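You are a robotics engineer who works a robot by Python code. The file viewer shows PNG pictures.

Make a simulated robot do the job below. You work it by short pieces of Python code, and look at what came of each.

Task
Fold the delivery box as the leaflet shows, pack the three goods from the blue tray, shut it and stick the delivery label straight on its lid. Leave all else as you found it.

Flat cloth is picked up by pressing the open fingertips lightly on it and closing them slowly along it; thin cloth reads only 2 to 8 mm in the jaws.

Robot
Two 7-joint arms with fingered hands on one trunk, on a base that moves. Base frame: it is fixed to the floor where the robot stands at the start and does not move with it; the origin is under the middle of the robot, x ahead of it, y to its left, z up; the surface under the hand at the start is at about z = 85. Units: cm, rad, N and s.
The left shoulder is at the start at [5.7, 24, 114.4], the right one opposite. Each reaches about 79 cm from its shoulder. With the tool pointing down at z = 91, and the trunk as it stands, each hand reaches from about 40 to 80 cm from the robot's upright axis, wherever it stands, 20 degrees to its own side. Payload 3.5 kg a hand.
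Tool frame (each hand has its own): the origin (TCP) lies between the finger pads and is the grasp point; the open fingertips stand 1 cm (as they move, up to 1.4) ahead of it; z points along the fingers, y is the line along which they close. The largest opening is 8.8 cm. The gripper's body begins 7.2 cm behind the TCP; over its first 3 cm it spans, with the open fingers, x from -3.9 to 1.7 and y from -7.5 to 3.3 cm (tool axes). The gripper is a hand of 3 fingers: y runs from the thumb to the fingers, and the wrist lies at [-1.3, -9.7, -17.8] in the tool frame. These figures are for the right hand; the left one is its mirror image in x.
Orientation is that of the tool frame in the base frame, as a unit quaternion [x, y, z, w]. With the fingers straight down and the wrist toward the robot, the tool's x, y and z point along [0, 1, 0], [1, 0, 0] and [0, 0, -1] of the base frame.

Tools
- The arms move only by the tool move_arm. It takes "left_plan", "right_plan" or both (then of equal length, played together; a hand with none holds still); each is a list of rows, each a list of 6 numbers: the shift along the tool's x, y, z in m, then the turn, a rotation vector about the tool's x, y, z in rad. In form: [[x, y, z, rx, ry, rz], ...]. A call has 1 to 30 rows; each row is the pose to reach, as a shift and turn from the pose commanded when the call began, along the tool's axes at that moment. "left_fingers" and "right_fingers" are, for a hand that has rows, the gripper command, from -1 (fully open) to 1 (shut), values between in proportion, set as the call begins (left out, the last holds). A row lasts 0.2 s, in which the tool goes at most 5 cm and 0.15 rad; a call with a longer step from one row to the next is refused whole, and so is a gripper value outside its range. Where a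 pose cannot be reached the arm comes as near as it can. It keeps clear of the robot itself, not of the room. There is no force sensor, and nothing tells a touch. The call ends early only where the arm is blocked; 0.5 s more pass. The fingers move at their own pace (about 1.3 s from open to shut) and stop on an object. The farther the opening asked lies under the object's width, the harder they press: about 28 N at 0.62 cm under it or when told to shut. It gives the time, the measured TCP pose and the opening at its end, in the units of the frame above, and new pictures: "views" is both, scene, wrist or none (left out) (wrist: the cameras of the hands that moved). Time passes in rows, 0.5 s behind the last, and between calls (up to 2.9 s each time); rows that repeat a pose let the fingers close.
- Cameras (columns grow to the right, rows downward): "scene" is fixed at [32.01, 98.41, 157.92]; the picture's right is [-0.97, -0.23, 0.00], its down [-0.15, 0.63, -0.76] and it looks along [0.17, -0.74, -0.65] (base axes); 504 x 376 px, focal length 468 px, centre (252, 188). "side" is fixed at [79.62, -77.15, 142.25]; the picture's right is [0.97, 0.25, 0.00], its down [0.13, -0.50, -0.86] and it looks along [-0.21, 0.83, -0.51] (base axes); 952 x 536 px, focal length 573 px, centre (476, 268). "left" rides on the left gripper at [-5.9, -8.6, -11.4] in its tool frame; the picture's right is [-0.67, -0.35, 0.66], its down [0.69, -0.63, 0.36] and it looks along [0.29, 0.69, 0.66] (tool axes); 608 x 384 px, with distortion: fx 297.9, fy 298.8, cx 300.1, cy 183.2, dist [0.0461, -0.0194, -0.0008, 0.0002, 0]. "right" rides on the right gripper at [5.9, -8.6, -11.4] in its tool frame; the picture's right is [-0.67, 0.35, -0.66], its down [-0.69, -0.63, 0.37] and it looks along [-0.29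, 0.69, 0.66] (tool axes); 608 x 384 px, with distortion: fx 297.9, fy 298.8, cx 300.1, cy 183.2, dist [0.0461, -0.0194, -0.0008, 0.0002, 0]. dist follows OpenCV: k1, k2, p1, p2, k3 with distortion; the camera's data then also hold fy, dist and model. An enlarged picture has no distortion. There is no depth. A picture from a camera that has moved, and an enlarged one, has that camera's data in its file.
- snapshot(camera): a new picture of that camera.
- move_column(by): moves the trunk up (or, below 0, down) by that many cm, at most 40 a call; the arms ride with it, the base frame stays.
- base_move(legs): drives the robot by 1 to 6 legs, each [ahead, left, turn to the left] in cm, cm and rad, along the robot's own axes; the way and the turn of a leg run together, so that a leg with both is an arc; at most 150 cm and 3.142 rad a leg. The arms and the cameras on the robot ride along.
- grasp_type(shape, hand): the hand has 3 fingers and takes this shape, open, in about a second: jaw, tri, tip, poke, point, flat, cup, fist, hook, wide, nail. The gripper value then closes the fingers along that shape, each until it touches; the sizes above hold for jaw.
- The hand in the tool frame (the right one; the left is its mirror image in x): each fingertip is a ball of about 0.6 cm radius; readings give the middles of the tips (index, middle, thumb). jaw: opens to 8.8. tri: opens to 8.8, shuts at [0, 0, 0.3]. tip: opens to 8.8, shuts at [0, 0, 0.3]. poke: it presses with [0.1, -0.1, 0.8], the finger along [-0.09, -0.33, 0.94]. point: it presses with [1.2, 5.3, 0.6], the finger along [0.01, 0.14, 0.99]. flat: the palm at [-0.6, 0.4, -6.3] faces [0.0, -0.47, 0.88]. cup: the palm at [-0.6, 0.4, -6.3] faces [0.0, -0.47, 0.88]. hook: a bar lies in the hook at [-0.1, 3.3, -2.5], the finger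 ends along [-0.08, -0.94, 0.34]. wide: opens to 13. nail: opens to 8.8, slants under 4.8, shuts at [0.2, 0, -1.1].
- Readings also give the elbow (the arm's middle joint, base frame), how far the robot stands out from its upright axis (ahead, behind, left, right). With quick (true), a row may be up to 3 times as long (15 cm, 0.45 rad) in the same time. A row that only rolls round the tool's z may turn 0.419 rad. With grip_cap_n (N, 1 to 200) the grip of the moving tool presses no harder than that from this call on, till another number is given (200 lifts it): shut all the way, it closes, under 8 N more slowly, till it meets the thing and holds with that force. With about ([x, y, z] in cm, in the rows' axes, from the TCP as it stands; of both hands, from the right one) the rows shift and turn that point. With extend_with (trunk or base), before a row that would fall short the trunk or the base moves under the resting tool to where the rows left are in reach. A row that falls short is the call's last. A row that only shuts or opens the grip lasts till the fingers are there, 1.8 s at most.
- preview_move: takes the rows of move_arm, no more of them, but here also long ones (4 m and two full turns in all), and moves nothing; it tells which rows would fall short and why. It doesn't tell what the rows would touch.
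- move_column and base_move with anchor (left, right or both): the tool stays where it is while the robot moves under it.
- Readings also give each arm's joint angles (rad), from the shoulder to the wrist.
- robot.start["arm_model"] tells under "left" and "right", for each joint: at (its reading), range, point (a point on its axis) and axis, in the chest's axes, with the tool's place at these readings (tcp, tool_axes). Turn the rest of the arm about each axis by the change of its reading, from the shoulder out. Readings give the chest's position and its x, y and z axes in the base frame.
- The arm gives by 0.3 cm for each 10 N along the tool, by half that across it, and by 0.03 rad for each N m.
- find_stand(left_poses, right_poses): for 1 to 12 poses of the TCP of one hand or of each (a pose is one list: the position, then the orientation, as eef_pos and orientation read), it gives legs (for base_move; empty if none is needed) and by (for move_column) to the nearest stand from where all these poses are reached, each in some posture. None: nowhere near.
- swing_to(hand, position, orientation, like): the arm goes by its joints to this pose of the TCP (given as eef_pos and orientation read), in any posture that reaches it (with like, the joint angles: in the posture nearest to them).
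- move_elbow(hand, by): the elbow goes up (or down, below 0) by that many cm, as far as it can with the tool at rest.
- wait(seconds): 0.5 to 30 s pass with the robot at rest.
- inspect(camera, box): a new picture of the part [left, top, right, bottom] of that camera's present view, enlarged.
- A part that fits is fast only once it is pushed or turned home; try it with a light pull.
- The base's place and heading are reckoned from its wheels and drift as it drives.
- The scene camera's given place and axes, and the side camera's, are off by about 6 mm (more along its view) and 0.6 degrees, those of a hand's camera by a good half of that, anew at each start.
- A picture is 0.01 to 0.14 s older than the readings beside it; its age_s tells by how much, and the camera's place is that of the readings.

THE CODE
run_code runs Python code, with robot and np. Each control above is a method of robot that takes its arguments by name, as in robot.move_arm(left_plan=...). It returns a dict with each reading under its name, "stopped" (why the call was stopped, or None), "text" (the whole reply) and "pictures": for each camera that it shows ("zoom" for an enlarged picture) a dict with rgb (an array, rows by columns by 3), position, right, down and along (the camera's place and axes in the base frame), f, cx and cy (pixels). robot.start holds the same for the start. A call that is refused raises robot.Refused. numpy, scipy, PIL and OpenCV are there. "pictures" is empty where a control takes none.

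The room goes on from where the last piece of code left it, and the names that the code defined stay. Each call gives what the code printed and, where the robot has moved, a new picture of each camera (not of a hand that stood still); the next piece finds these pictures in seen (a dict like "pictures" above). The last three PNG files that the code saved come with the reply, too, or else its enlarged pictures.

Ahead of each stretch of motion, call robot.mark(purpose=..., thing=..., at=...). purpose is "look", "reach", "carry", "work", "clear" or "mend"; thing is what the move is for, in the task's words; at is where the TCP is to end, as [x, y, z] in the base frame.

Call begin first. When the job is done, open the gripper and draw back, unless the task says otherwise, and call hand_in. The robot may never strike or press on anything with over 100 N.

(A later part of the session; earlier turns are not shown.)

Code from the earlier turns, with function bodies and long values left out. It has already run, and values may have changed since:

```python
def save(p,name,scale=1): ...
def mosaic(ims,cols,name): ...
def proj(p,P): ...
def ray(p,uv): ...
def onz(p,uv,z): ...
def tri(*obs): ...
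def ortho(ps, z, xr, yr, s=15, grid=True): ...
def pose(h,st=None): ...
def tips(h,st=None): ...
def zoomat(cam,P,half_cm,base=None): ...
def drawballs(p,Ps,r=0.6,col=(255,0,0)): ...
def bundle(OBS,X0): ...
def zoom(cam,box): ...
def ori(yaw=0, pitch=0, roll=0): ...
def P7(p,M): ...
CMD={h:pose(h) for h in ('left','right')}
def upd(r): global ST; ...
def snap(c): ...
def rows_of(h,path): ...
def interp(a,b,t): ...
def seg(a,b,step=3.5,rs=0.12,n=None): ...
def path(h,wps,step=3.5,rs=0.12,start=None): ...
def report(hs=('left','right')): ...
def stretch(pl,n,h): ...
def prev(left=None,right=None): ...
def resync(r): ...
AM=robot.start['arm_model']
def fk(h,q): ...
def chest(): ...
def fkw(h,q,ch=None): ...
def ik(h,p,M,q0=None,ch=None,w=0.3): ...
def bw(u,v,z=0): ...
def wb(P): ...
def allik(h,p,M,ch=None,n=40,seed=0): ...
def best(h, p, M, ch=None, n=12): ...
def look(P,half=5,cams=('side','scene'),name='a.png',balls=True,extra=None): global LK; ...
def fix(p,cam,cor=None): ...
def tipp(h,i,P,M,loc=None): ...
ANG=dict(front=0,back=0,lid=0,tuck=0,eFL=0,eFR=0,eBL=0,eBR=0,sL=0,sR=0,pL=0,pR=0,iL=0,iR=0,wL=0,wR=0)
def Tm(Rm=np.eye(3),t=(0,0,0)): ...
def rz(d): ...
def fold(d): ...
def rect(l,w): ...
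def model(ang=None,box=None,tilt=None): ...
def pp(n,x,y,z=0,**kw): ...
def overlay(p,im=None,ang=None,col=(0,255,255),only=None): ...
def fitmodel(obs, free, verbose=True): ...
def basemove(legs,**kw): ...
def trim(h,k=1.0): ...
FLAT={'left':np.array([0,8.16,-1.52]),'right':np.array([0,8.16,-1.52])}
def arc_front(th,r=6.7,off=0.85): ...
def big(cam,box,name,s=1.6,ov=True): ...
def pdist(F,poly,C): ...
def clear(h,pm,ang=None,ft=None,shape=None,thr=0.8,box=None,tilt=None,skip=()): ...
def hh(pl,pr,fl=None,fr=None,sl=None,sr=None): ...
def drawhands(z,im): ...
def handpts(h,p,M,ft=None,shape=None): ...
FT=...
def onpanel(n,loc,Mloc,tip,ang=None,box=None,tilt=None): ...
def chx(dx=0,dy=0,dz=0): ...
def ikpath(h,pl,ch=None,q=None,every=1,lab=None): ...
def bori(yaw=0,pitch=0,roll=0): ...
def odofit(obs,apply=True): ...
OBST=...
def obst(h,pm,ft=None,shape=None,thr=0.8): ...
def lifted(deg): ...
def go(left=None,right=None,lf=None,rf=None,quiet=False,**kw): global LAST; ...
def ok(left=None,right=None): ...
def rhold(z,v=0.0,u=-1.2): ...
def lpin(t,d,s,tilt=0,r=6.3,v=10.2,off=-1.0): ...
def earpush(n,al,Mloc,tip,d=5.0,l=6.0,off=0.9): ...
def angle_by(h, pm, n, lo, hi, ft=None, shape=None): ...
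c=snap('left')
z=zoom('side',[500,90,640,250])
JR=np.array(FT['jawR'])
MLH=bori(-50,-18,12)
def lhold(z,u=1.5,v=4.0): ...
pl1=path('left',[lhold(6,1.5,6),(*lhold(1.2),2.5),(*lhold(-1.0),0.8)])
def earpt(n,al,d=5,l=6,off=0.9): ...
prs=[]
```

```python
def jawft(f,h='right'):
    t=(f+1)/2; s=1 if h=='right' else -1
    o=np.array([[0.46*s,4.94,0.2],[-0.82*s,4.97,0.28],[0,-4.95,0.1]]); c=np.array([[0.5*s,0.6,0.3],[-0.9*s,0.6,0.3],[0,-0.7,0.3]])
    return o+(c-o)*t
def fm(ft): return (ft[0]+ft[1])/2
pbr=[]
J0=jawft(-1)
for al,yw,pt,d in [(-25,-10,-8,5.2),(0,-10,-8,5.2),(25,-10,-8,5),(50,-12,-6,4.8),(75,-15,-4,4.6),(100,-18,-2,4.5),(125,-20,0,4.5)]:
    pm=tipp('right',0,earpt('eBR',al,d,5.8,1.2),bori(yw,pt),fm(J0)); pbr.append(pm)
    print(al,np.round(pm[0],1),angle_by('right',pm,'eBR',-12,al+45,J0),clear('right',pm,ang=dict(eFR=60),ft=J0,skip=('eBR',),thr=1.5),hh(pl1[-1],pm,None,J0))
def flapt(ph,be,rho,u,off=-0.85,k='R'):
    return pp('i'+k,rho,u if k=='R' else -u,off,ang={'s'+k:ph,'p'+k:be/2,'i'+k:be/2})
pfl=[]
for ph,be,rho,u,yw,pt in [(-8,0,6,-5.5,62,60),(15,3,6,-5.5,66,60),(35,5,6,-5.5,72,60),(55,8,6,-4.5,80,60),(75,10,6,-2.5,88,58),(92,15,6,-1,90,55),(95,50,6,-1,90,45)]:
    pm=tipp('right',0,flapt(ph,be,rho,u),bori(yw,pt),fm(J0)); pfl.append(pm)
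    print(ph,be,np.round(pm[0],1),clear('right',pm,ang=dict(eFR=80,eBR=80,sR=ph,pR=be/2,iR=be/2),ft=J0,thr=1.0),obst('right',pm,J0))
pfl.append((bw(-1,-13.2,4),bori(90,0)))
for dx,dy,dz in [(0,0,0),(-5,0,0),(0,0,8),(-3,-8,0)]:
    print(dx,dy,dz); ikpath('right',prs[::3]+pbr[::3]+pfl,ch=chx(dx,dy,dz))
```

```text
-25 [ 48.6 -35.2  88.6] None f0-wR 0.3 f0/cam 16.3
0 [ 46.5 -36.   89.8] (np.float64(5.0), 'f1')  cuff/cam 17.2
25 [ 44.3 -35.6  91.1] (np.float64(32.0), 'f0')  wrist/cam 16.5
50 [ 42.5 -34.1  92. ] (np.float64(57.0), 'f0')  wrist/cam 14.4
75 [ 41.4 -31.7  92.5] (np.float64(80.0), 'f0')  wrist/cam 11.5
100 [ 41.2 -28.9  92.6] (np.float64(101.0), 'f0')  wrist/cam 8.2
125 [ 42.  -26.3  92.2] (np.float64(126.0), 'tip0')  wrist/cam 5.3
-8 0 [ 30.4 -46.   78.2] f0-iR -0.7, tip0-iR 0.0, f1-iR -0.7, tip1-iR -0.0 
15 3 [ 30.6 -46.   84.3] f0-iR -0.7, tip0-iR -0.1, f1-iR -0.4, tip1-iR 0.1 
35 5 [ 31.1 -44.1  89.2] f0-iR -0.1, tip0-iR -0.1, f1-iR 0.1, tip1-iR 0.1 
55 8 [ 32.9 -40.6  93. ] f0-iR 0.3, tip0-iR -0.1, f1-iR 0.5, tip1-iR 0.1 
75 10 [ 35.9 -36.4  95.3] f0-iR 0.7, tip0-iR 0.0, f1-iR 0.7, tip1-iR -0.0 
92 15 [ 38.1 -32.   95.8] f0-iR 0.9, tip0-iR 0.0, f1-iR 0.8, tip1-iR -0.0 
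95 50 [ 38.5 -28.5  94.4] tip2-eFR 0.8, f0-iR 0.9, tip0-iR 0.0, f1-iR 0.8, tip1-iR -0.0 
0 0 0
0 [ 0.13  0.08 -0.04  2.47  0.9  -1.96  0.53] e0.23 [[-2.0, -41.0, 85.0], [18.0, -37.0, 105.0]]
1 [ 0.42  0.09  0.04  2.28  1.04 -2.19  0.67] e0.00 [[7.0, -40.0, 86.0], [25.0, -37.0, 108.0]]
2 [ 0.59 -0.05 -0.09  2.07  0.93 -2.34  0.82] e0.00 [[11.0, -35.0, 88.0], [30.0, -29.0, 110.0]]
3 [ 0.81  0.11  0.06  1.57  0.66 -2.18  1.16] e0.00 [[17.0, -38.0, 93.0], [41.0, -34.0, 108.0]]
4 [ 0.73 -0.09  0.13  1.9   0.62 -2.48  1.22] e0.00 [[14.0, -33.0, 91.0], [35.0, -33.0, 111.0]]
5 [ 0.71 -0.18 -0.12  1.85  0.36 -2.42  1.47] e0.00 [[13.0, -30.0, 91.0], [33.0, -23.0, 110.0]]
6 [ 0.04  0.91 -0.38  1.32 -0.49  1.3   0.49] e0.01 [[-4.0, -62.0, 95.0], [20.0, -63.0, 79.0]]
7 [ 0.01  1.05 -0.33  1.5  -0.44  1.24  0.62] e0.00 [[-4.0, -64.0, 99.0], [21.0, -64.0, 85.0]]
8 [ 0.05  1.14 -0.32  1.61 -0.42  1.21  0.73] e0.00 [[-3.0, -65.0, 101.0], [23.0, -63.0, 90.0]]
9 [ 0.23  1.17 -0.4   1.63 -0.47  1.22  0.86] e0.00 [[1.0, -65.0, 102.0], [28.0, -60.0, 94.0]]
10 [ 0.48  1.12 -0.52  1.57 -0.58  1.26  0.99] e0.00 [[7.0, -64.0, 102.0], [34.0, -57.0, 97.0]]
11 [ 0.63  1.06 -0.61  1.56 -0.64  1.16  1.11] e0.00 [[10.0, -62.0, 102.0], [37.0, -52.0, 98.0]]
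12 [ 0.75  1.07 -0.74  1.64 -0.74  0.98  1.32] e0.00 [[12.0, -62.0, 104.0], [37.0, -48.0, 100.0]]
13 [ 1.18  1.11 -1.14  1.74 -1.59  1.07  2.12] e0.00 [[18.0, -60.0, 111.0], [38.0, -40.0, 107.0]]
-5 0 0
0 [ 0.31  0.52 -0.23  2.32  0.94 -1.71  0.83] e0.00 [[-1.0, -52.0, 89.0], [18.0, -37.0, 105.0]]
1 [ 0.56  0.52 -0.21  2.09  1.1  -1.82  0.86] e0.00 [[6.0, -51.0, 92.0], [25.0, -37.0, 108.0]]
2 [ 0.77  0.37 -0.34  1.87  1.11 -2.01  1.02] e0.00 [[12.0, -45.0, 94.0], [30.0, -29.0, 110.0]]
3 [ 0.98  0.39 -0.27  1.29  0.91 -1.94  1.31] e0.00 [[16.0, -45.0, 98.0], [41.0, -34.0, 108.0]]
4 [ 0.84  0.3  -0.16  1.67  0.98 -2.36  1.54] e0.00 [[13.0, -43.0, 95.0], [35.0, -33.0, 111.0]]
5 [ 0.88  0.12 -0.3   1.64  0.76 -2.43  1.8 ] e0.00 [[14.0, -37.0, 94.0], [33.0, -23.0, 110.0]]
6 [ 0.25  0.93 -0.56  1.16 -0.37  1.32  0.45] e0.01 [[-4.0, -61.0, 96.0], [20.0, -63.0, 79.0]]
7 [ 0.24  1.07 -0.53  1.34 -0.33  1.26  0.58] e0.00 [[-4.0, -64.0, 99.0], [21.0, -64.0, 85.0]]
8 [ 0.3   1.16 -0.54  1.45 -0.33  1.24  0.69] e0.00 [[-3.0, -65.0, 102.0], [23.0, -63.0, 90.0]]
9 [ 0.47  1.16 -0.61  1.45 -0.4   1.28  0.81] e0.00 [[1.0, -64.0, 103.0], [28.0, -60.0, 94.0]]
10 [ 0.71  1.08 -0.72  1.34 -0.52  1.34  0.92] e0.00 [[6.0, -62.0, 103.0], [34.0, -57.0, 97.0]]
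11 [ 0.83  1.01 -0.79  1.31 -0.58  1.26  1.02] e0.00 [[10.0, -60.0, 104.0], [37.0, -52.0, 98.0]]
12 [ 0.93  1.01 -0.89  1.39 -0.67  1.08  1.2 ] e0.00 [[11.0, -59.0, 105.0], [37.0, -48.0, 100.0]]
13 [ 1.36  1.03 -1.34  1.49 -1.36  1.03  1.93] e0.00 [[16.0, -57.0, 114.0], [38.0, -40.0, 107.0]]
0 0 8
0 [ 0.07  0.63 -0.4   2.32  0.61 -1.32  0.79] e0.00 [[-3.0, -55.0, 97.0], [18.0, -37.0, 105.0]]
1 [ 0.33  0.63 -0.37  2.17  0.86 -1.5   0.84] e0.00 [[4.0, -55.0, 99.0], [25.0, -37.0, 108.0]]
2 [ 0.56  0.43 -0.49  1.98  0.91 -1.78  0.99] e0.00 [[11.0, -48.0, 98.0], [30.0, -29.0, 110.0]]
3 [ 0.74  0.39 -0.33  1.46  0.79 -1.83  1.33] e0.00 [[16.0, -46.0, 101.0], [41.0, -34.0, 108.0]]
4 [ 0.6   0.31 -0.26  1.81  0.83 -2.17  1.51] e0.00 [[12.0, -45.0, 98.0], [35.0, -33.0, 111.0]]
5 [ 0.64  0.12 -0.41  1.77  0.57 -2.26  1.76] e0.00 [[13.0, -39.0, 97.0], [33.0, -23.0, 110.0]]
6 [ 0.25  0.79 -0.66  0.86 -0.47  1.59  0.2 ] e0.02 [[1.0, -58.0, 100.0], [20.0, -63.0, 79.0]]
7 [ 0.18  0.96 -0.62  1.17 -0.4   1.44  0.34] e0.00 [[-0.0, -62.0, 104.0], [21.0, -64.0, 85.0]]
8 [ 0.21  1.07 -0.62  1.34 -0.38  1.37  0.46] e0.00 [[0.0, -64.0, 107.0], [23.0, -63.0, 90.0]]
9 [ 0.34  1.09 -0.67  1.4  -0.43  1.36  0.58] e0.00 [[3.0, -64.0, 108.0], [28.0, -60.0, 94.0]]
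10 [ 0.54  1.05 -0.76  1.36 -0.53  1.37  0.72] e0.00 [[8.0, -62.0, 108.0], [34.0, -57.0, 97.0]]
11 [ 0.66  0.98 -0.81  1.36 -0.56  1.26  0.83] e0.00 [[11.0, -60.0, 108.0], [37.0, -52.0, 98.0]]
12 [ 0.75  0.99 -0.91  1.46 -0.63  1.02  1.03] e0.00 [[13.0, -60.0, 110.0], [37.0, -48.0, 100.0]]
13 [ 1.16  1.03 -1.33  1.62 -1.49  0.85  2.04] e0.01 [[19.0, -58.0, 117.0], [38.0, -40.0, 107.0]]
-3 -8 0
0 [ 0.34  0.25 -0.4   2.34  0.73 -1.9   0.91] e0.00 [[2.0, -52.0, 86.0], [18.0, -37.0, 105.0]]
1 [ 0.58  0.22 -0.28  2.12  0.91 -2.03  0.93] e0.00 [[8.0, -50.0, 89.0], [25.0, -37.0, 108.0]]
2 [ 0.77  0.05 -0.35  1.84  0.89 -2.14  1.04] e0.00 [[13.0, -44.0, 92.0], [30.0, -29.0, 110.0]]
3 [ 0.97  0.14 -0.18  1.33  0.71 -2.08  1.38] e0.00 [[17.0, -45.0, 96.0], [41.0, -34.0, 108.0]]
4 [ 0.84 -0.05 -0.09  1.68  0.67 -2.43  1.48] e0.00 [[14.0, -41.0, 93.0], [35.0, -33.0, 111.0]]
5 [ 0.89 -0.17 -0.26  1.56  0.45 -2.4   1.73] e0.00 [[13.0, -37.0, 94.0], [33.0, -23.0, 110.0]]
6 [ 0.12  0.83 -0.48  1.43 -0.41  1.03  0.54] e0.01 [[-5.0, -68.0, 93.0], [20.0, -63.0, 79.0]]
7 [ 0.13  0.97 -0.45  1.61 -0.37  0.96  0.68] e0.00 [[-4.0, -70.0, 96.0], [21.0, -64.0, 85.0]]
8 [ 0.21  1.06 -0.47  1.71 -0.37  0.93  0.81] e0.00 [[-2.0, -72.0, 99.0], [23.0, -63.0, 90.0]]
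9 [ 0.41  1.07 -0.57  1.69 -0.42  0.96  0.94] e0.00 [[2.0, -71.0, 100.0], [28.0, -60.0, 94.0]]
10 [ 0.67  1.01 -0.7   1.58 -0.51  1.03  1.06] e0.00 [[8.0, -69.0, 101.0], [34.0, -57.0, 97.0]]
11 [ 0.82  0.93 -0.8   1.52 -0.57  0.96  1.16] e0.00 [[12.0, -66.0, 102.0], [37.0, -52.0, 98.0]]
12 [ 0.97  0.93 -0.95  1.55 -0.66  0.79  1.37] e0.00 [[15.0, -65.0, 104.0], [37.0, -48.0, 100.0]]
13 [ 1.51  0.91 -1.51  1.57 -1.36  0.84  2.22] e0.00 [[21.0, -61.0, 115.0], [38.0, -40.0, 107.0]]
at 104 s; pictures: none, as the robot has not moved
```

```python
mid=[(bw(0,-20,14),bori(20,15)),(bw(-7,-33,6),bori(55,50))]
full=path('right',prs+[(bw(1,-19,12),bori(10,0))]+pbr+mid+pfl,step=4,rs=0.14)
for dx,dy,dz in [(0,0,0),(-3,-6,0),(0,0,7)]:
    print(dx,dy,dz); ikpath('right',full,ch=chx(dx,dy,dz),every=5)
```

```text
0 0 0
0 [-0.07 -0.36 -0.28  2.47  0.28 -1.62  0.17] e0.28 [[-8.0, -27.0, 87.0], [15.0, -30.0, 104.0]]
5 [ 0.43 -0.08  0.13  2.28  0.97 -2.25  0.54] e0.00 [[7.0, -35.0, 86.0], [25.0, -37.0, 108.0]]
10 [ 0.67 -0.2   0.17  2.12  0.85 -2.51  0.75] e0.00 [[12.0, -31.0, 90.0], [30.0, -34.0, 112.0]]
15 [ 0.78 -0.03  0.2   1.73  0.59 -2.25  0.97] e0.00 [[16.0, -35.0, 92.0], [39.0, -35.0, 109.0]]
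20 [ 0.71 -0.22  0.12  1.94  0.4  -2.42  1.16] e0.00 [[13.0, -30.0, 91.0], [33.0, -30.0, 111.0]]
25 [ 0.62 -0.11  0.02  2.16  0.57 -2.31  0.98] e0.00 [[11.0, -33.0, 89.0], [28.0, -32.0, 112.0]]
30 [ 0.42  0.02  0.5   2.35  1.33 -2.09  0.31] e0.00 [[6.0, -40.0, 86.0], [22.0, -48.0, 109.0]]
35 [ 0.2   0.13  0.89  1.9   2.29 -2.04 -0.43] e0.00 [[-1.0, -44.0, 85.0], [17.0, -64.0, 95.0]]
40 [ 0.24  0.09  0.87  1.43  2.48 -2.24 -0.76] e0.00 [[0.0, -43.0, 85.0], [20.0, -64.0, 82.0]]
45 [ 0.34  0.22  0.63  1.64  2.59 -2.17 -0.44] e0.00 [[4.0, -46.0, 86.0], [28.0, -60.0, 94.0]]
50 [ 0.57  0.16  0.42  1.6   2.33 -2.15 -0.36] e0.00 [[11.0, -43.0, 89.0], [37.0, -50.0, 99.0]]
55 [ 0.64  0.28  0.14  1.71  2.   -2.27 -0.11] e0.00 [[13.0, -45.0, 91.0], [38.0, -44.0, 106.0]]
-3 -6 0
0 [ 0.31  0.13 -0.58  2.32  0.32 -1.81  0.99] e0.00 [[0.0, -46.0, 85.0], [15.0, -30.0, 104.0]]
5 [ 0.55  0.25 -0.23  2.14  0.95 -2.02  0.89] e0.00 [[8.0, -49.0, 89.0], [25.0, -37.0, 108.0]]
10 [ 0.76  0.1  -0.17  1.94  1.   -2.36  1.13] e0.00 [[13.0, -44.0, 92.0], [30.0, -34.0, 112.0]]
15 [ 0.89  0.16 -0.13  1.54  0.79 -2.19  1.31] e0.00 [[16.0, -45.0, 95.0], [39.0, -35.0, 109.0]]
20 [ 0.82 -0.06 -0.13  1.74  0.65 -2.49  1.57] e0.00 [[13.0, -39.0, 93.0], [33.0, -30.0, 111.0]]
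25 [ 0.75  0.11 -0.26  1.98  0.73 -2.32  1.39] e0.00 [[13.0, -44.0, 91.0], [28.0, -32.0, 112.0]]
30 [ 0.38  0.39  0.06  2.29  1.07 -1.65  0.56] e0.00 [[3.0, -55.0, 88.0], [22.0, -48.0, 109.0]]
35 [ 0.03  0.32  0.47  1.96  2.1  -1.41 -0.7 ] e0.00 [[-8.0, -55.0, 86.0], [17.0, -64.0, 95.0]]
40 [ 0.12  0.2   0.44  1.49  2.4  -1.68 -1.11] e0.00 [[-6.0, -52.0, 85.0], [20.0, -64.0, 82.0]]
45 [ 0.3   0.36  0.27  1.65  2.46 -1.66 -0.78] e0.00 [[0.0, -55.0, 87.0], [28.0, -60.0, 94.0]]
50 [ 0.61  0.33  0.05  1.51  2.24 -1.63 -0.66] e0.00 [[10.0, -52.0, 91.0], [37.0, -50.0, 99.0]]
55 [ 0.77  0.48 -0.24  1.58  1.89 -1.73 -0.29] e0.00 [[14.0, -54.0, 95.0], [38.0, -44.0, 106.0]]
0 0 7
0 [ 0.1   0.43 -0.6   2.35  0.21 -1.43  1.01] e0.00 [[-3.0, -49.0, 93.0], [15.0, -30.0, 104.0]]
5 [ 0.38  0.72 -0.42  2.19  0.89 -1.49  0.93] e0.00 [[6.0, -57.0, 99.0], [25.0, -37.0, 108.0]]
10 [ 0.6   0.61 -0.44  2.06  1.06 -1.88  1.21] e0.00 [[12.0, -53.0, 100.0], [30.0, -34.0, 112.0]]
15 [ 0.73  0.54 -0.42  1.66  0.96 -1.89  1.41] e0.00 [[15.0, -50.0, 101.0], [39.0, -35.0, 109.0]]
20 [ 0.65  0.4  -0.42  1.88  0.95 -2.3   1.81] e0.00 [[14.0, -47.0, 98.0], [33.0, -30.0, 111.0]]
25 [ 0.61  0.6  -0.51  2.1   0.85 -2.    1.61] e0.00 [[12.0, -52.0, 100.0], [28.0, -32.0, 112.0]]
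30 [ 0.1   1.04 -0.18  2.24  0.85 -0.82  0.69] e0.00 [[-2.0, -64.0, 106.0], [22.0, -48.0, 109.0]]
35 [-0.02  1.39 -0.59  1.7   0.19  0.93  0.33] e0.00 [[-4.0, -68.0, 114.0], [17.0, -64.0, 95.0]]
40 [ 0.26  0.98 -0.83  1.09 -0.23  1.48  0.19] e0.00 [[1.0, -62.0, 103.0], [20.0, -64.0, 82.0]]
45 [ 0.43  1.19 -0.86  1.44 -0.25  1.35  0.48] e0.00 [[5.0, -65.0, 110.0], [28.0, -60.0, 94.0]]
50 [ 0.8   1.06 -1.03  1.45 -0.4   1.09  0.84] e0.00 [[13.0, -61.0, 111.0], [37.0, -50.0, 99.0]]
55 [ 1.26  1.13 -1.53  1.63 -0.76  0.65  1.53] e0.00 [[18.0, -59.0, 119.0], [38.0, -44.0, 106.0]]
at 104 s; pictures: none, as the robot has not moved
```

```python
first=tipp('right',2,pp('front',5.4,11.5,-1.6),bori(30,14),JR[2])
keys=[first]+prs+[(bw(1,-19,12),bori(10,0))]+pbr[::2]+mid+pfl
print(len(keys)); prev(left=[pl1[4],pl1[-1]],right=keys);
print(robot.start.keys())
```

```text
23
every row is in reach
left fingertips at the last pose, as now bent (base frame): [[42.4, -14.0, 84.5], [44.2, -13.0, 84.0], [38.5, -13.3, 86.8]]
right fingertips at the last pose, as now bent (base frame): [[38.2, -29.2, 89.1], [39.8, -29.9, 89.2], [38.5, -30.4, 89.2]]
dict_keys(['stopped', 'text', 't', 'left_eef_pos', 'left_orientation', 'left_width', 'left_shape', 'left_fingertips', 'left_joint angles', 'left_elbow', 'right_eef_pos', 'right_orientation', 'right_width', 'right_shape', 'right_fingertips', 'right_joint angles', 'right_elbow', 'trunk travel left (down, up)', 'robot x, y, heading', 'stands out', 'chest position', 'chest axes', 'pictures', 'arm_model'])
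at 104 s; pictures: scene, side
```

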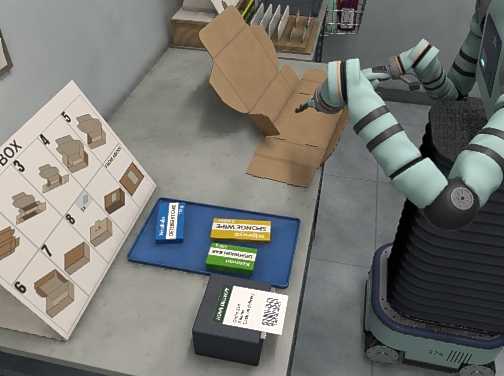

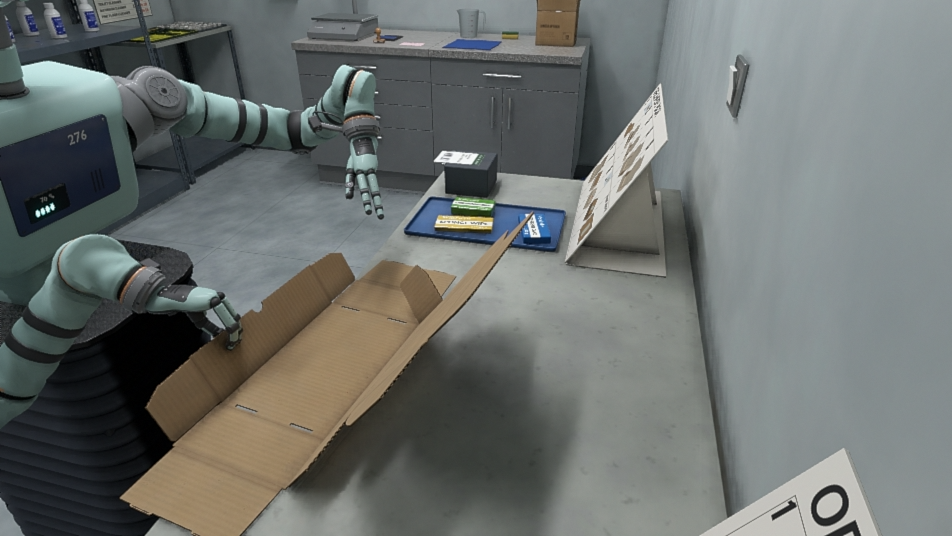

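```python
def lhold(z,u=2.3,v=4.0): return tipp('left',0,bw(u,v,z),MLH,FLAT['left'])
pl1=path('left',[(*lhold(6,2.3,6),4.2),(*lhold(1.2),2.5),(*lhold(-1.0),0.8)])
robot.mark(purpose='reach',thing='box floor (hold it down)',at=[float(x) for x in pl1[-1][0]])
go(left=pl1)
a=big('side',[130,140,650,536],'a.png',1.4)
```

```text
NOTE ["left joints allow a turn about the tool's z of: [2.094, -1.396]"]
left at [39.31 -6.77 85.92] err [-0.22 -0.23  0.67] rot [-0.041 -0.037 -0.007] w 0.0 q [0.951, 0.574, -0.787, 1.81, 1.332, -1.812, 0.628] elb [20.26, 19.71, 98.6]
   tips [[43.15, -14.44, 85.79], [45.45, -13.83, 85.55], [39.04, -13.57, 87.74]]
at 107 s; pictures: scene, left, side, a.png
```

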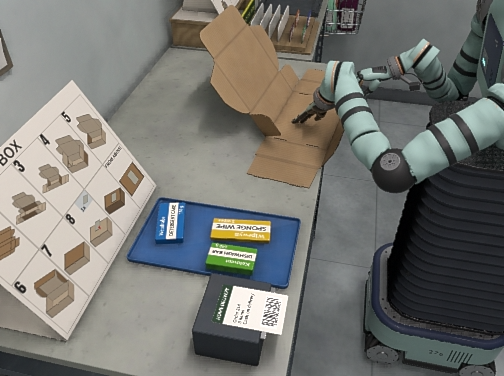

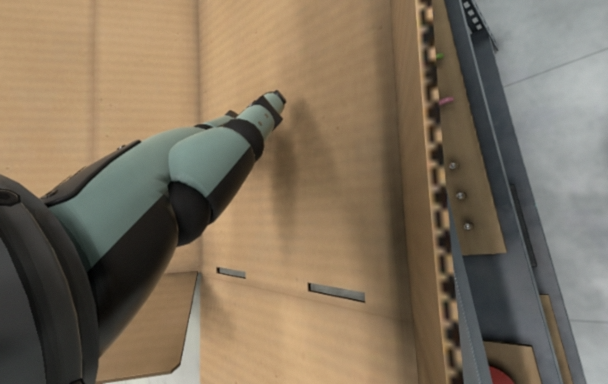

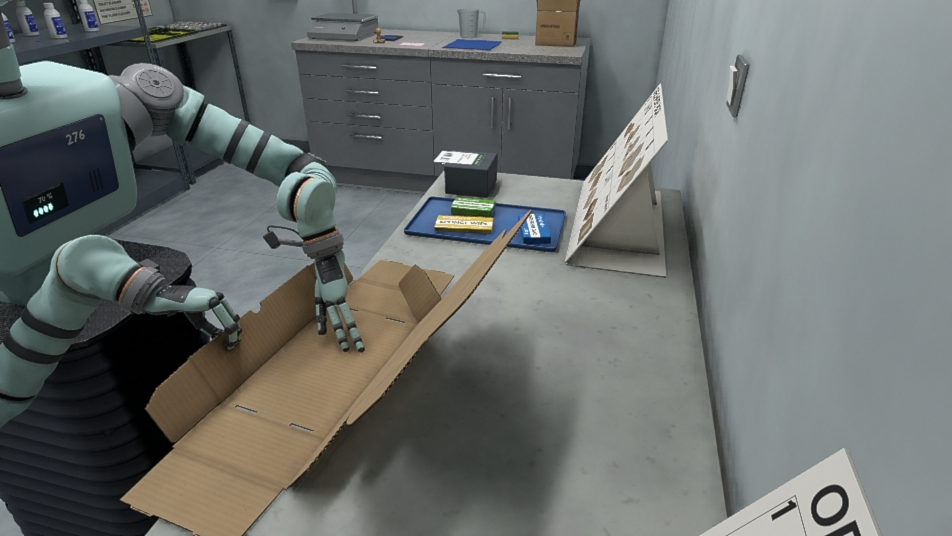

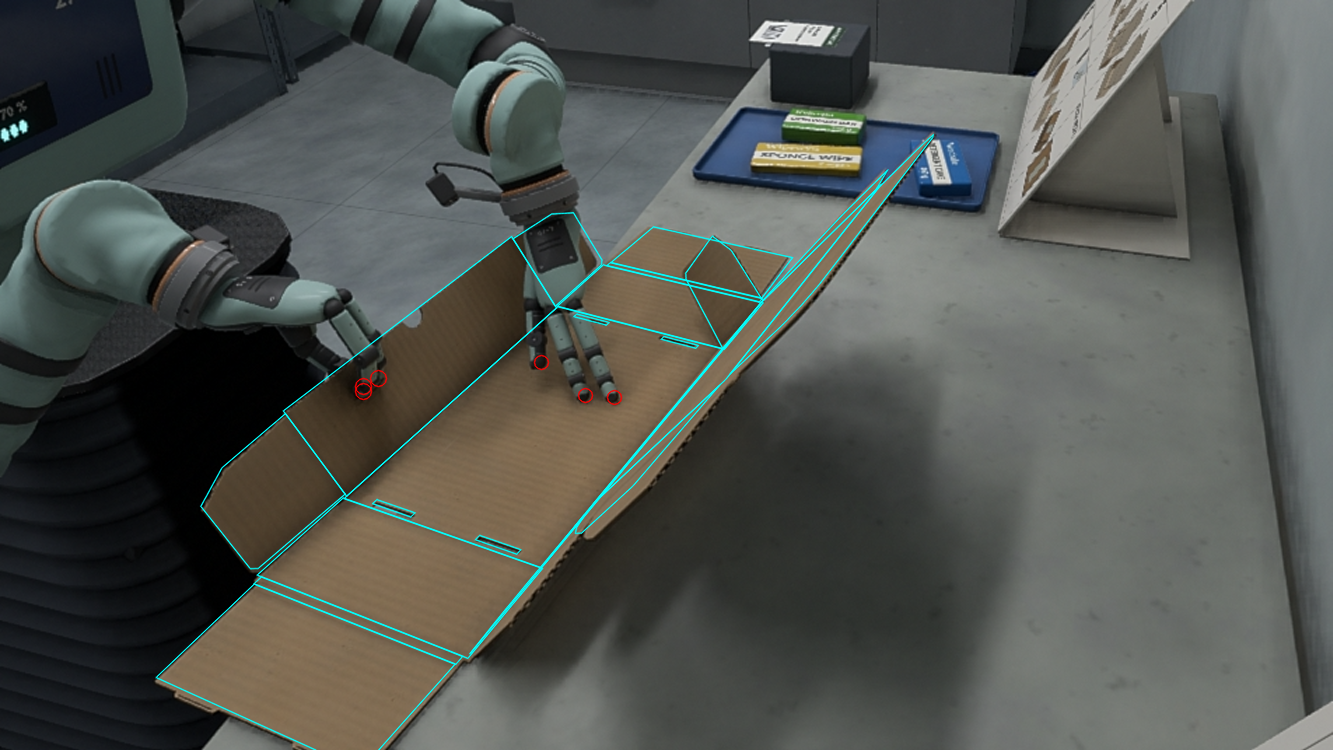

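```python
p=seg(CMD['right'],first,n=4)+path('right',prs,step=2.6,start=first)
p+=[p[-1]]
if ok(right=p):
    robot.mark(purpose='work',thing='front-right ear of the box',at=[float(x) for x in p[-1][0]])
    go(right=p,rf=-1,grip_cap_n=200)
ANG['eFR']=126
a=big('side',[130,140,650,536],'a.png',1.4)
```

```text
every row is in reach
right fingertips at the last pose, as now bent (base frame): [[38.8, -24.2, 91.6], [39.0, -25.9, 91.7], [38.0, -25.1, 91.7]]
NOTE ["right joints allow a turn about the tool's z of: [1.047, -2.443]"]
right at [ 37.94 -24.86  91.89] err [-0.3  -0.1   0.18] rot [-0.003 -0.    -0.004] w 8.43 q [0.661, 0.309, -0.312, 2.091, 1.166, -2.236, 1.148] elb [13.93, -44.19, 90.9]
   tips [[42.48, -22.56, 91.69], [42.98, -24.11, 91.48], [33.22, -26.45, 91.78]]
at 110 s; pictures: scene, right, left, side, a.png
```

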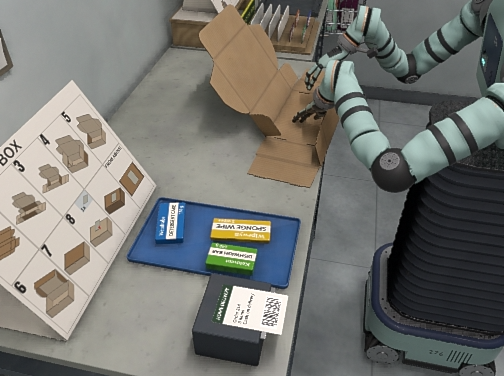

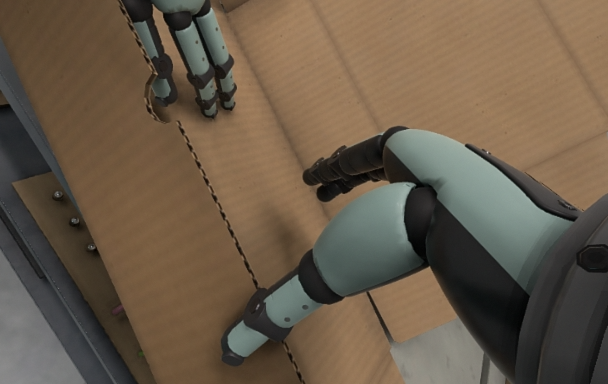

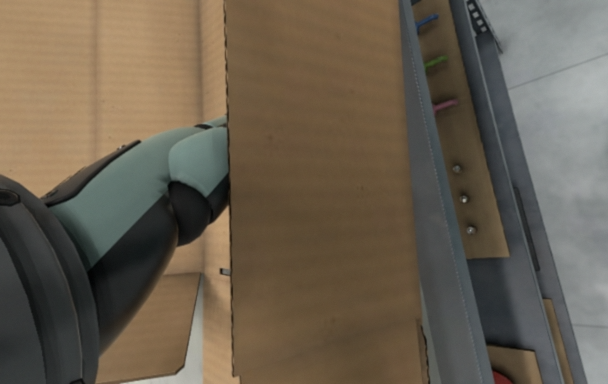

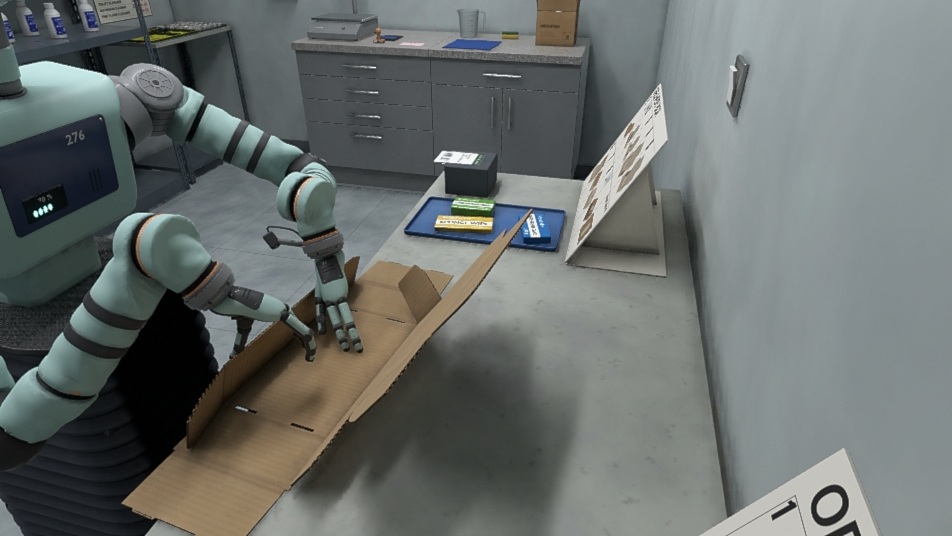

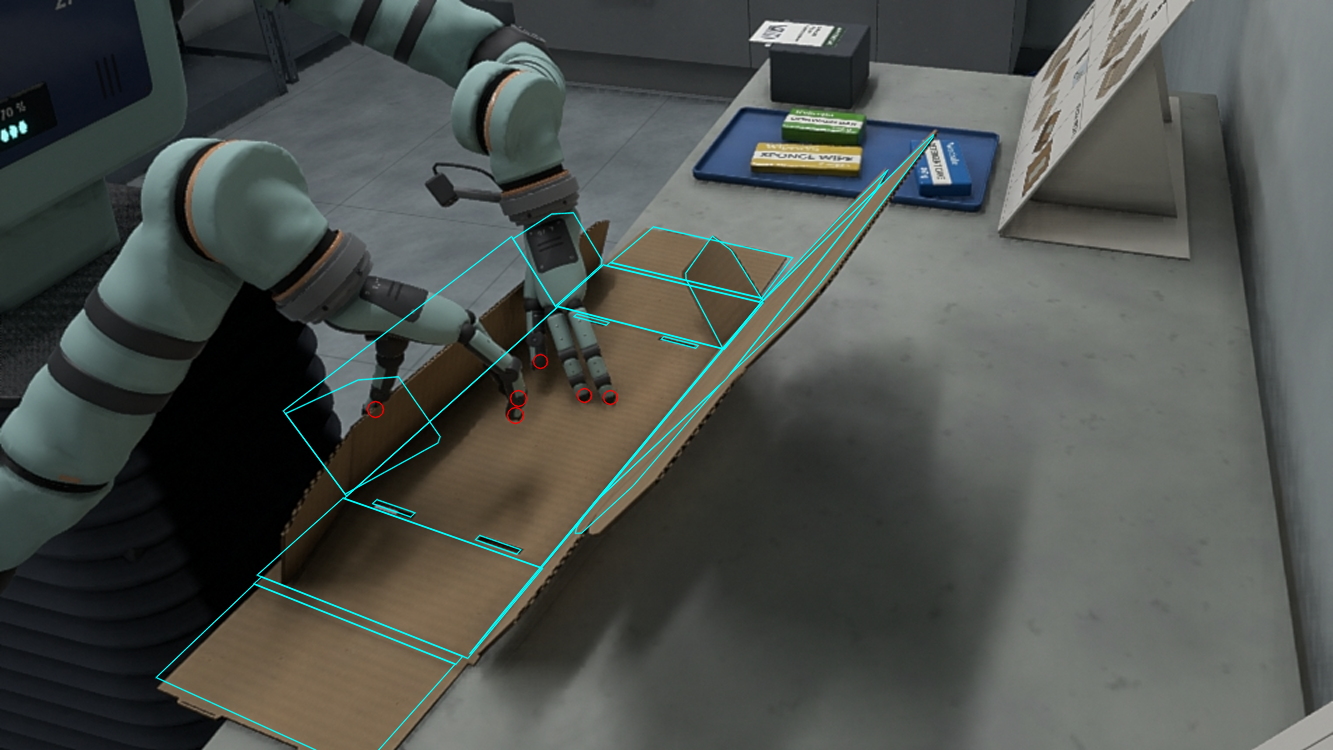

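```python
fitmodel([(a,(160,688),'iR',(7.8,-8)),(a,(394,516),'base',(-4.6,-12.95)),(a,(500,548),'base',(4.6,-12.95)),(a,(678,342),'base',(4.6,12.95)),(a,(788,259),'iL',(7.8,-8)),(a,(652,227),'iL',(7.8,8))],['xy','yaw'])
ANG['front']=82; ANG['eFR']=10
prs=[]
for al,yw,pt,d,l in [(-4,50,28,3,6.8),(20,50,28,3.1,6.7),(45,52,28,3.5,6.3),(70,55,26,4.1,5.8),(98,58,24,4.4,5.6),(128,60,22,4.4,5.6)]:
    pm=tipp('right',2,earpt('eFR',al,d,l),bori(yw,pt),JR[2]); prs.append(pm)
    print(al,np.round(pm[0],1),np.round(wb(earpt('eFR',al,d,l)),1),angle_by('right',pm,'eFR',-12,al+40,JR),clear('right',pm,ft=JR,skip=('eFR',),thr=1.5),hh(pose('left'),pm,None,JR))
w0=tipp('right',2,bw(-9.2,-15.5,5.6),bori(42,14),JR[2])
p=path('right',[w0]+prs,step=2.6); print(len(p),ok(right=p))
```

```text
BOX [array([ 41.481, -17.354,  85.2  ]), np.float64(-0.11915983858315249)] tilt [0 0] {} res [-0.11 -0.08  0.05 -0.19  0.07  0.05  0.07  0.16  0.17 -0.09 -0.26  0.15]
-4 [ 31.9 -33.   90.4] [-10.4 -20.    2.8] (np.float64(-6.0), 'th')  tip2/tip0 15.8
20 [ 34.7 -33.2  90.9] [ -7.6 -19.9   3.3] (np.float64(18.0), 'tip2')  f0/tip0 15.4
45 [ 37.  -31.9  91.6] [ -5.4 -18.4   4. ] (np.float64(43.0), 'tip2')  f0/tip0 13.7
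70 [ 38.4 -29.6  92.2] [ -4.1 -16.1   4.8] (np.float64(68.0), 'tip2')  f0/tip0 11.4
98 [ 39.1 -26.7  92.5] [ -3.6 -13.4   5.1] (np.float64(96.0), 'tip2')  f0/tip0 8.6
128 [ 38.6 -23.6  92.2] [ -4.3 -10.6   5. ] (np.float64(126.0), 'th')  f0/tip0 5.7
every row is in reach
right fingertips at the last pose, as now bent (base frame): [[41.0, -19.7, 94.0], [42.3, -20.5, 93.8], [35.8, -27.4, 90.3]]
16 True
at 110 s; pictures: scene, side
```

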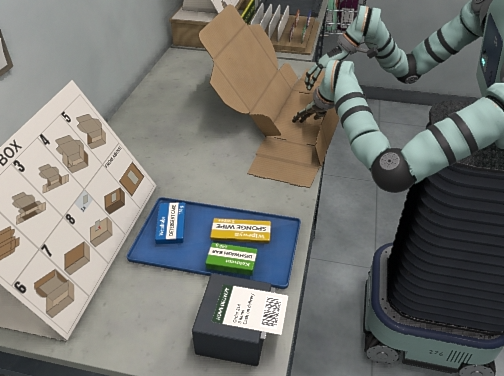

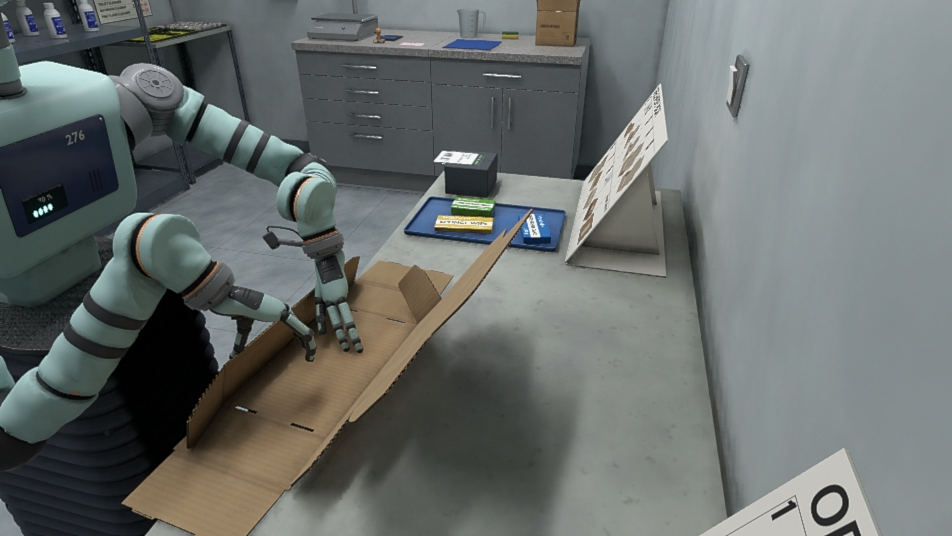

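```python
p=path('right',[w0]+prs[:4],step=2.6)
robot.mark(purpose='work',thing='front-right ear of the box',at=[float(x) for x in prs[-1][0]])
go(right=p)
ANG['eFR']=68
a=big('side',[130,200,450,536],'a.png',1.4)
```

```text
NOTE ["right joints allow a turn about the tool's z of: [1.222, -4.363]"]
right at [ 38.26 -29.68  92.29] err [-0.13 -0.13  0.05] rot [ 0.    -0.004  0.001] w 8.03 q [0.354, 0.492, -0.04, 2.107, 1.4, -1.379, 0.049] elb [5.6, -51.75, 88.78]
   tips [[40.88, -25.82, 94.34], [42.12, -26.88, 94.13], [35.23, -33.0, 90.0]]
at 114 s; pictures: scene, right, left, side, a.png
```

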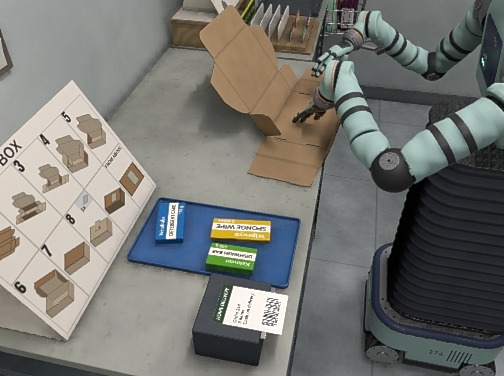

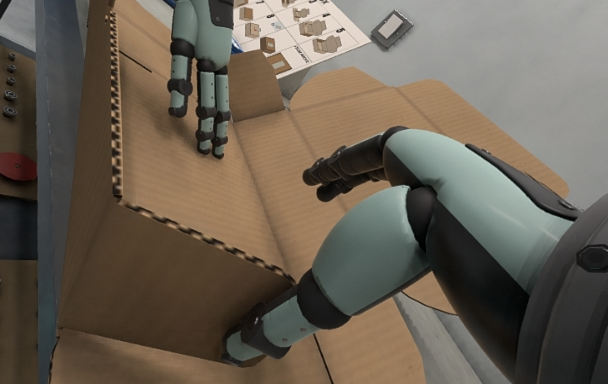

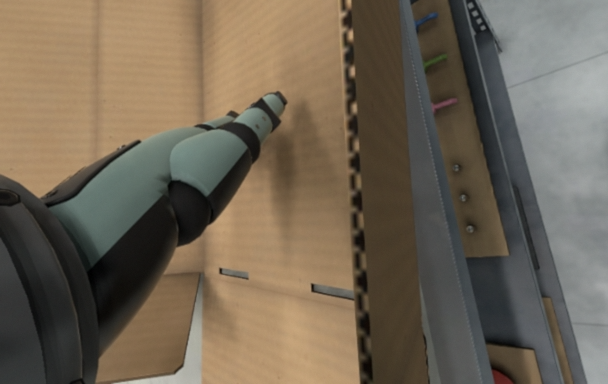

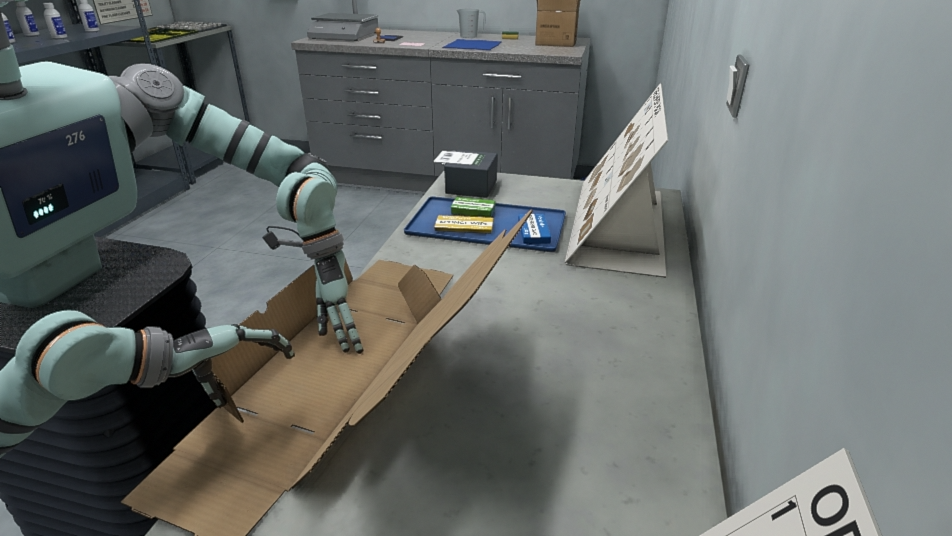

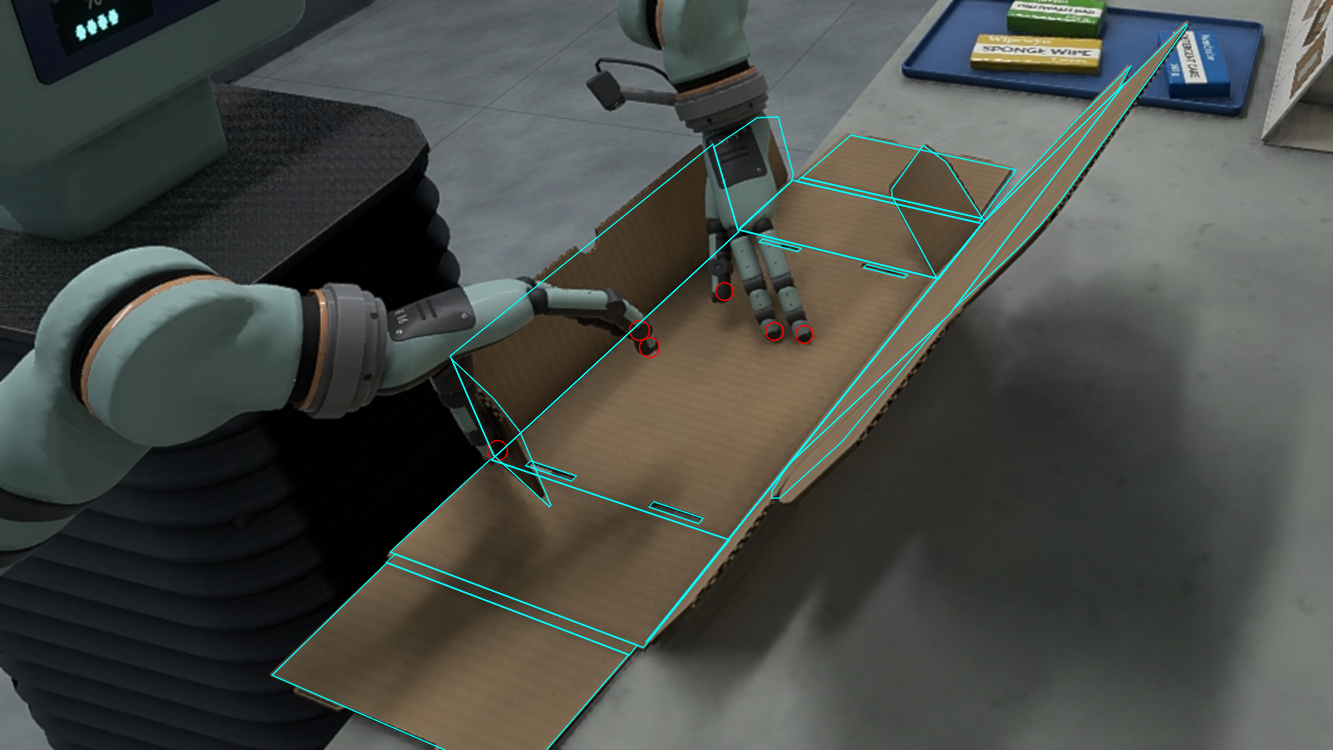

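```python
JH=jawft(0); ANG['back']=80
pbr=[]
for al,yw,pt,rl,d,l in [(-4,12,-8,28,3.0,7.0),(20,12,-8,28,3.1,6.9),(45,12,-6,28,3.5,6.6),(70,12,-4,28,4.0,6.2),(98,12,-2,26,4.3,5.9),(128,12,0,24,4.3,5.8)]:
    P=earpt('eBR',al,d,l,0.9+0.65*np.sin(np.radians(max(al,0)))); pm=tipp('right',0,P,bori(yw,pt,rl),fm(JH)); pbr.append(pm)
    print(al,np.round(pm[0],1),np.round(wb(P),1),angle_by('right',pm,'eBR',-12,al+30,JH),clear('right',pm,ang=dict(front=68,eFR=60),ft=JH,skip=('eBR',),thr=1.5),hh(pose('left'),pm,None,JH))
ANG['back']=56.9
app=[tipp('right',2,bw(-2.4,-14.5,5.5),bori(50,18,4),JR[2]),
     tipp('right',0,bw(6,-22,7),bori(25,0,20),fm(JH)),
     tipp('right',0,bw(11,-24.6,3.6),bori(12,-8,28),fm(JH)),
     tipp('right',0,bw(13,-23.6,2.4),bori(12,-8,28),fm(JH)),
     tipp('right',0,bw(12.6,-20.6,2.3),bori(12,-8,28),fm(JH))]
q=path('right',app+pbr[:1],step=2.6,start=prs[-1])
for i,pm in enumerate(q):
    ft=jawft(min(0,-1+i*0.3)); print(i,np.round(wb(pm[0]+pm[1]@fm(ft)),1),np.round(wb(pm[0]+pm[1]@ft[2]),1),clear('right',pm,ang=dict(front=68,eFR=60,eBR=0),ft=ft,thr=1.0))
print(ok(right=prs[4:]+app+pbr))
```

```text
-4 [ 46.8 -39.1  88.6] [ 10.5 -20.2   2.7] (np.float64(-4.0), 'tip0')  tip1/tip0 23.3
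20 [ 44.2 -38.7  89.1] [  7.9 -20.2   3.3] (np.float64(20.0), 'tip0')  f0/tip0 22.5
45 [ 42.1 -37.2  89.9] [  5.6 -18.9   4.1] (np.float64(45.0), 'tip0')  f0/tip0 20.8
70 [ 40.8 -34.9  90.6] [  4.1 -16.8   4.9] (np.float64(68.0), 'tip0') tip2-eFR 1.3 f0/tip0 18.6
98 [ 40.5 -31.9  90.9] [  3.4 -14.    5.3] (np.float64(96.0), 'tip0')  f0/tip0 15.8
128 [ 41.4 -28.8  90.7] [  4.  -10.8   5.2] (np.float64(126.0), 'f0')  f0/tip0 12.9
0 [ 2.2 -5.   8.5] [ -3.4 -12.5   5.3] 
1 [ 3.6 -7.9  8.2] [ -2.  -14.    5.7] 
2 [  3.9 -11.    7.8] [ -1.3 -15.8   6.1] 
3 [  4.2 -14.    7.5] [ -0.5 -17.6   6.4] 
4 [  4.7 -16.8   7.3] [  0.  -19.7   6.7] 
5 [  5.4 -19.4   7.2] [  0.4 -22.    6.9] 
6 [  6. -22.   7.] [  0.9 -24.2   7.1] 
7 [  7.7 -22.9   5.9] [  2.4 -24.8   6.2] 
8 [  9.3 -23.7   4.7] [  4.  -25.4   5.3] 
9 [ 11.  -24.6   3.6] [  5.6 -26.    4.4] 
10 [ 13.  -23.6   2.4] [  7.6 -25.    3.2] 
11 [ 12.8 -22.1   2.3] [  7.4 -23.5   3.2] 
12 [ 12.6 -20.6   2.3] [  7.2 -22.    3.1] f0-eBR 0.9, tip0-eBR 0.9
13 [ 10.5 -20.2   2.7] [  5.2 -21.6   3.6] f0-eBR -0.7, tip0-eBR -0.4, f1-eBR -0.5, tip1-eBR -0.5
every row is in reach
right fingertips at the last pose, as now bent (base frame): [[46.3, -27.9, 90.8], [46.5, -29.2, 90.0], [36.7, -29.2, 90.7]]
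True
at 116 s; pictures: scene, right, side
```

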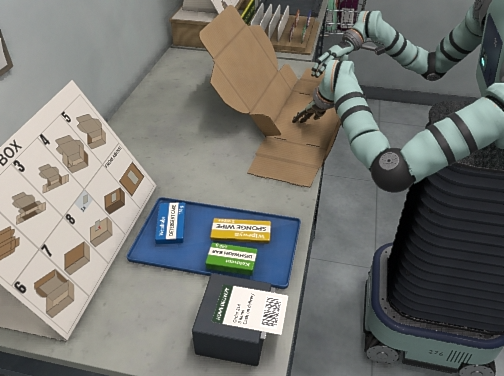

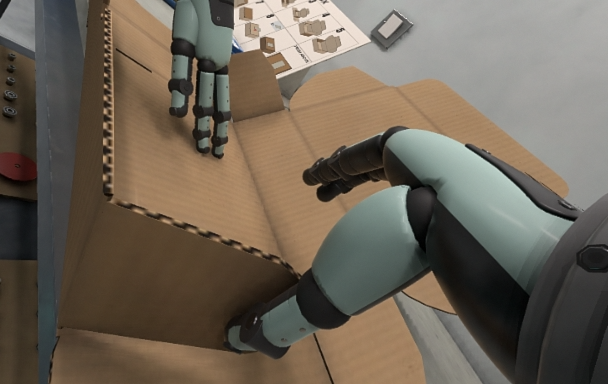

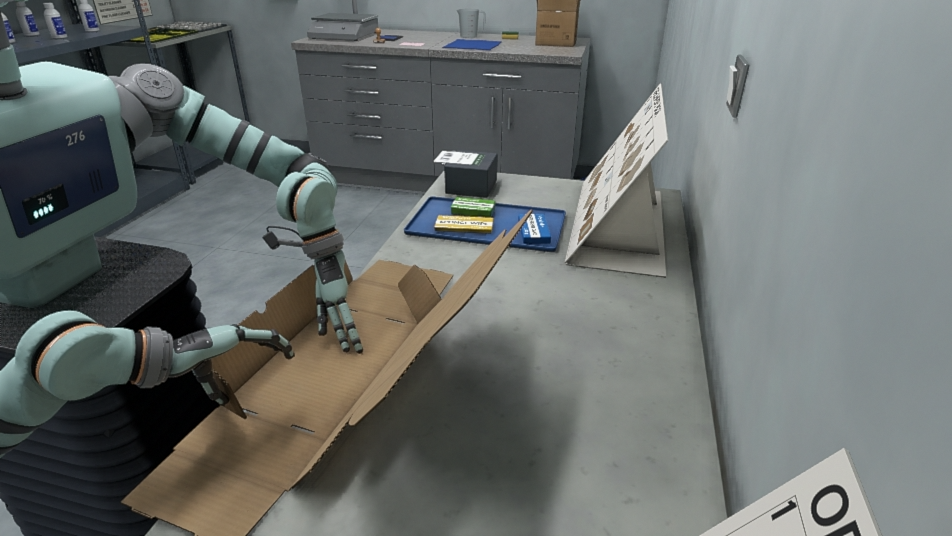

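```python
go(right=path('right',prs[4:],step=2.2),quiet=True)
s1=snap('side')
robot.mark(purpose='work',thing='back-right ear of the box',at=[float(x) for x in pbr[-1][0]])
go(right=path('right',app+pbr[:4],step=2.6),rf=0)
ANG.update(front=68,eFR=60,eBR=68,back=78)
a=big('side',[130,200,450,536],'a.png',1.4)
```

```text
NOTE ["right joints allow a turn about the tool's z of: [1.222, -4.363]"]
NOTE ["right joints allow a turn about the tool's z of: [1.396, -1.92]"]
right at [ 40.7  -35.02  90.67] err [-0.13 -0.16  0.11] rot [ 0.001 -0.002 -0.   ] w 4.36 q [0.506, 0.651, -0.077, 1.918, 1.47, -1.679, 1.068] elb [9.65, -55.27, 93.08]
   tips [[43.31, -34.01, 90.49], [43.49, -35.4, 89.83], [37.89, -35.25, 90.67]]
at 124 s; pictures: scene, right, side, a.png
```

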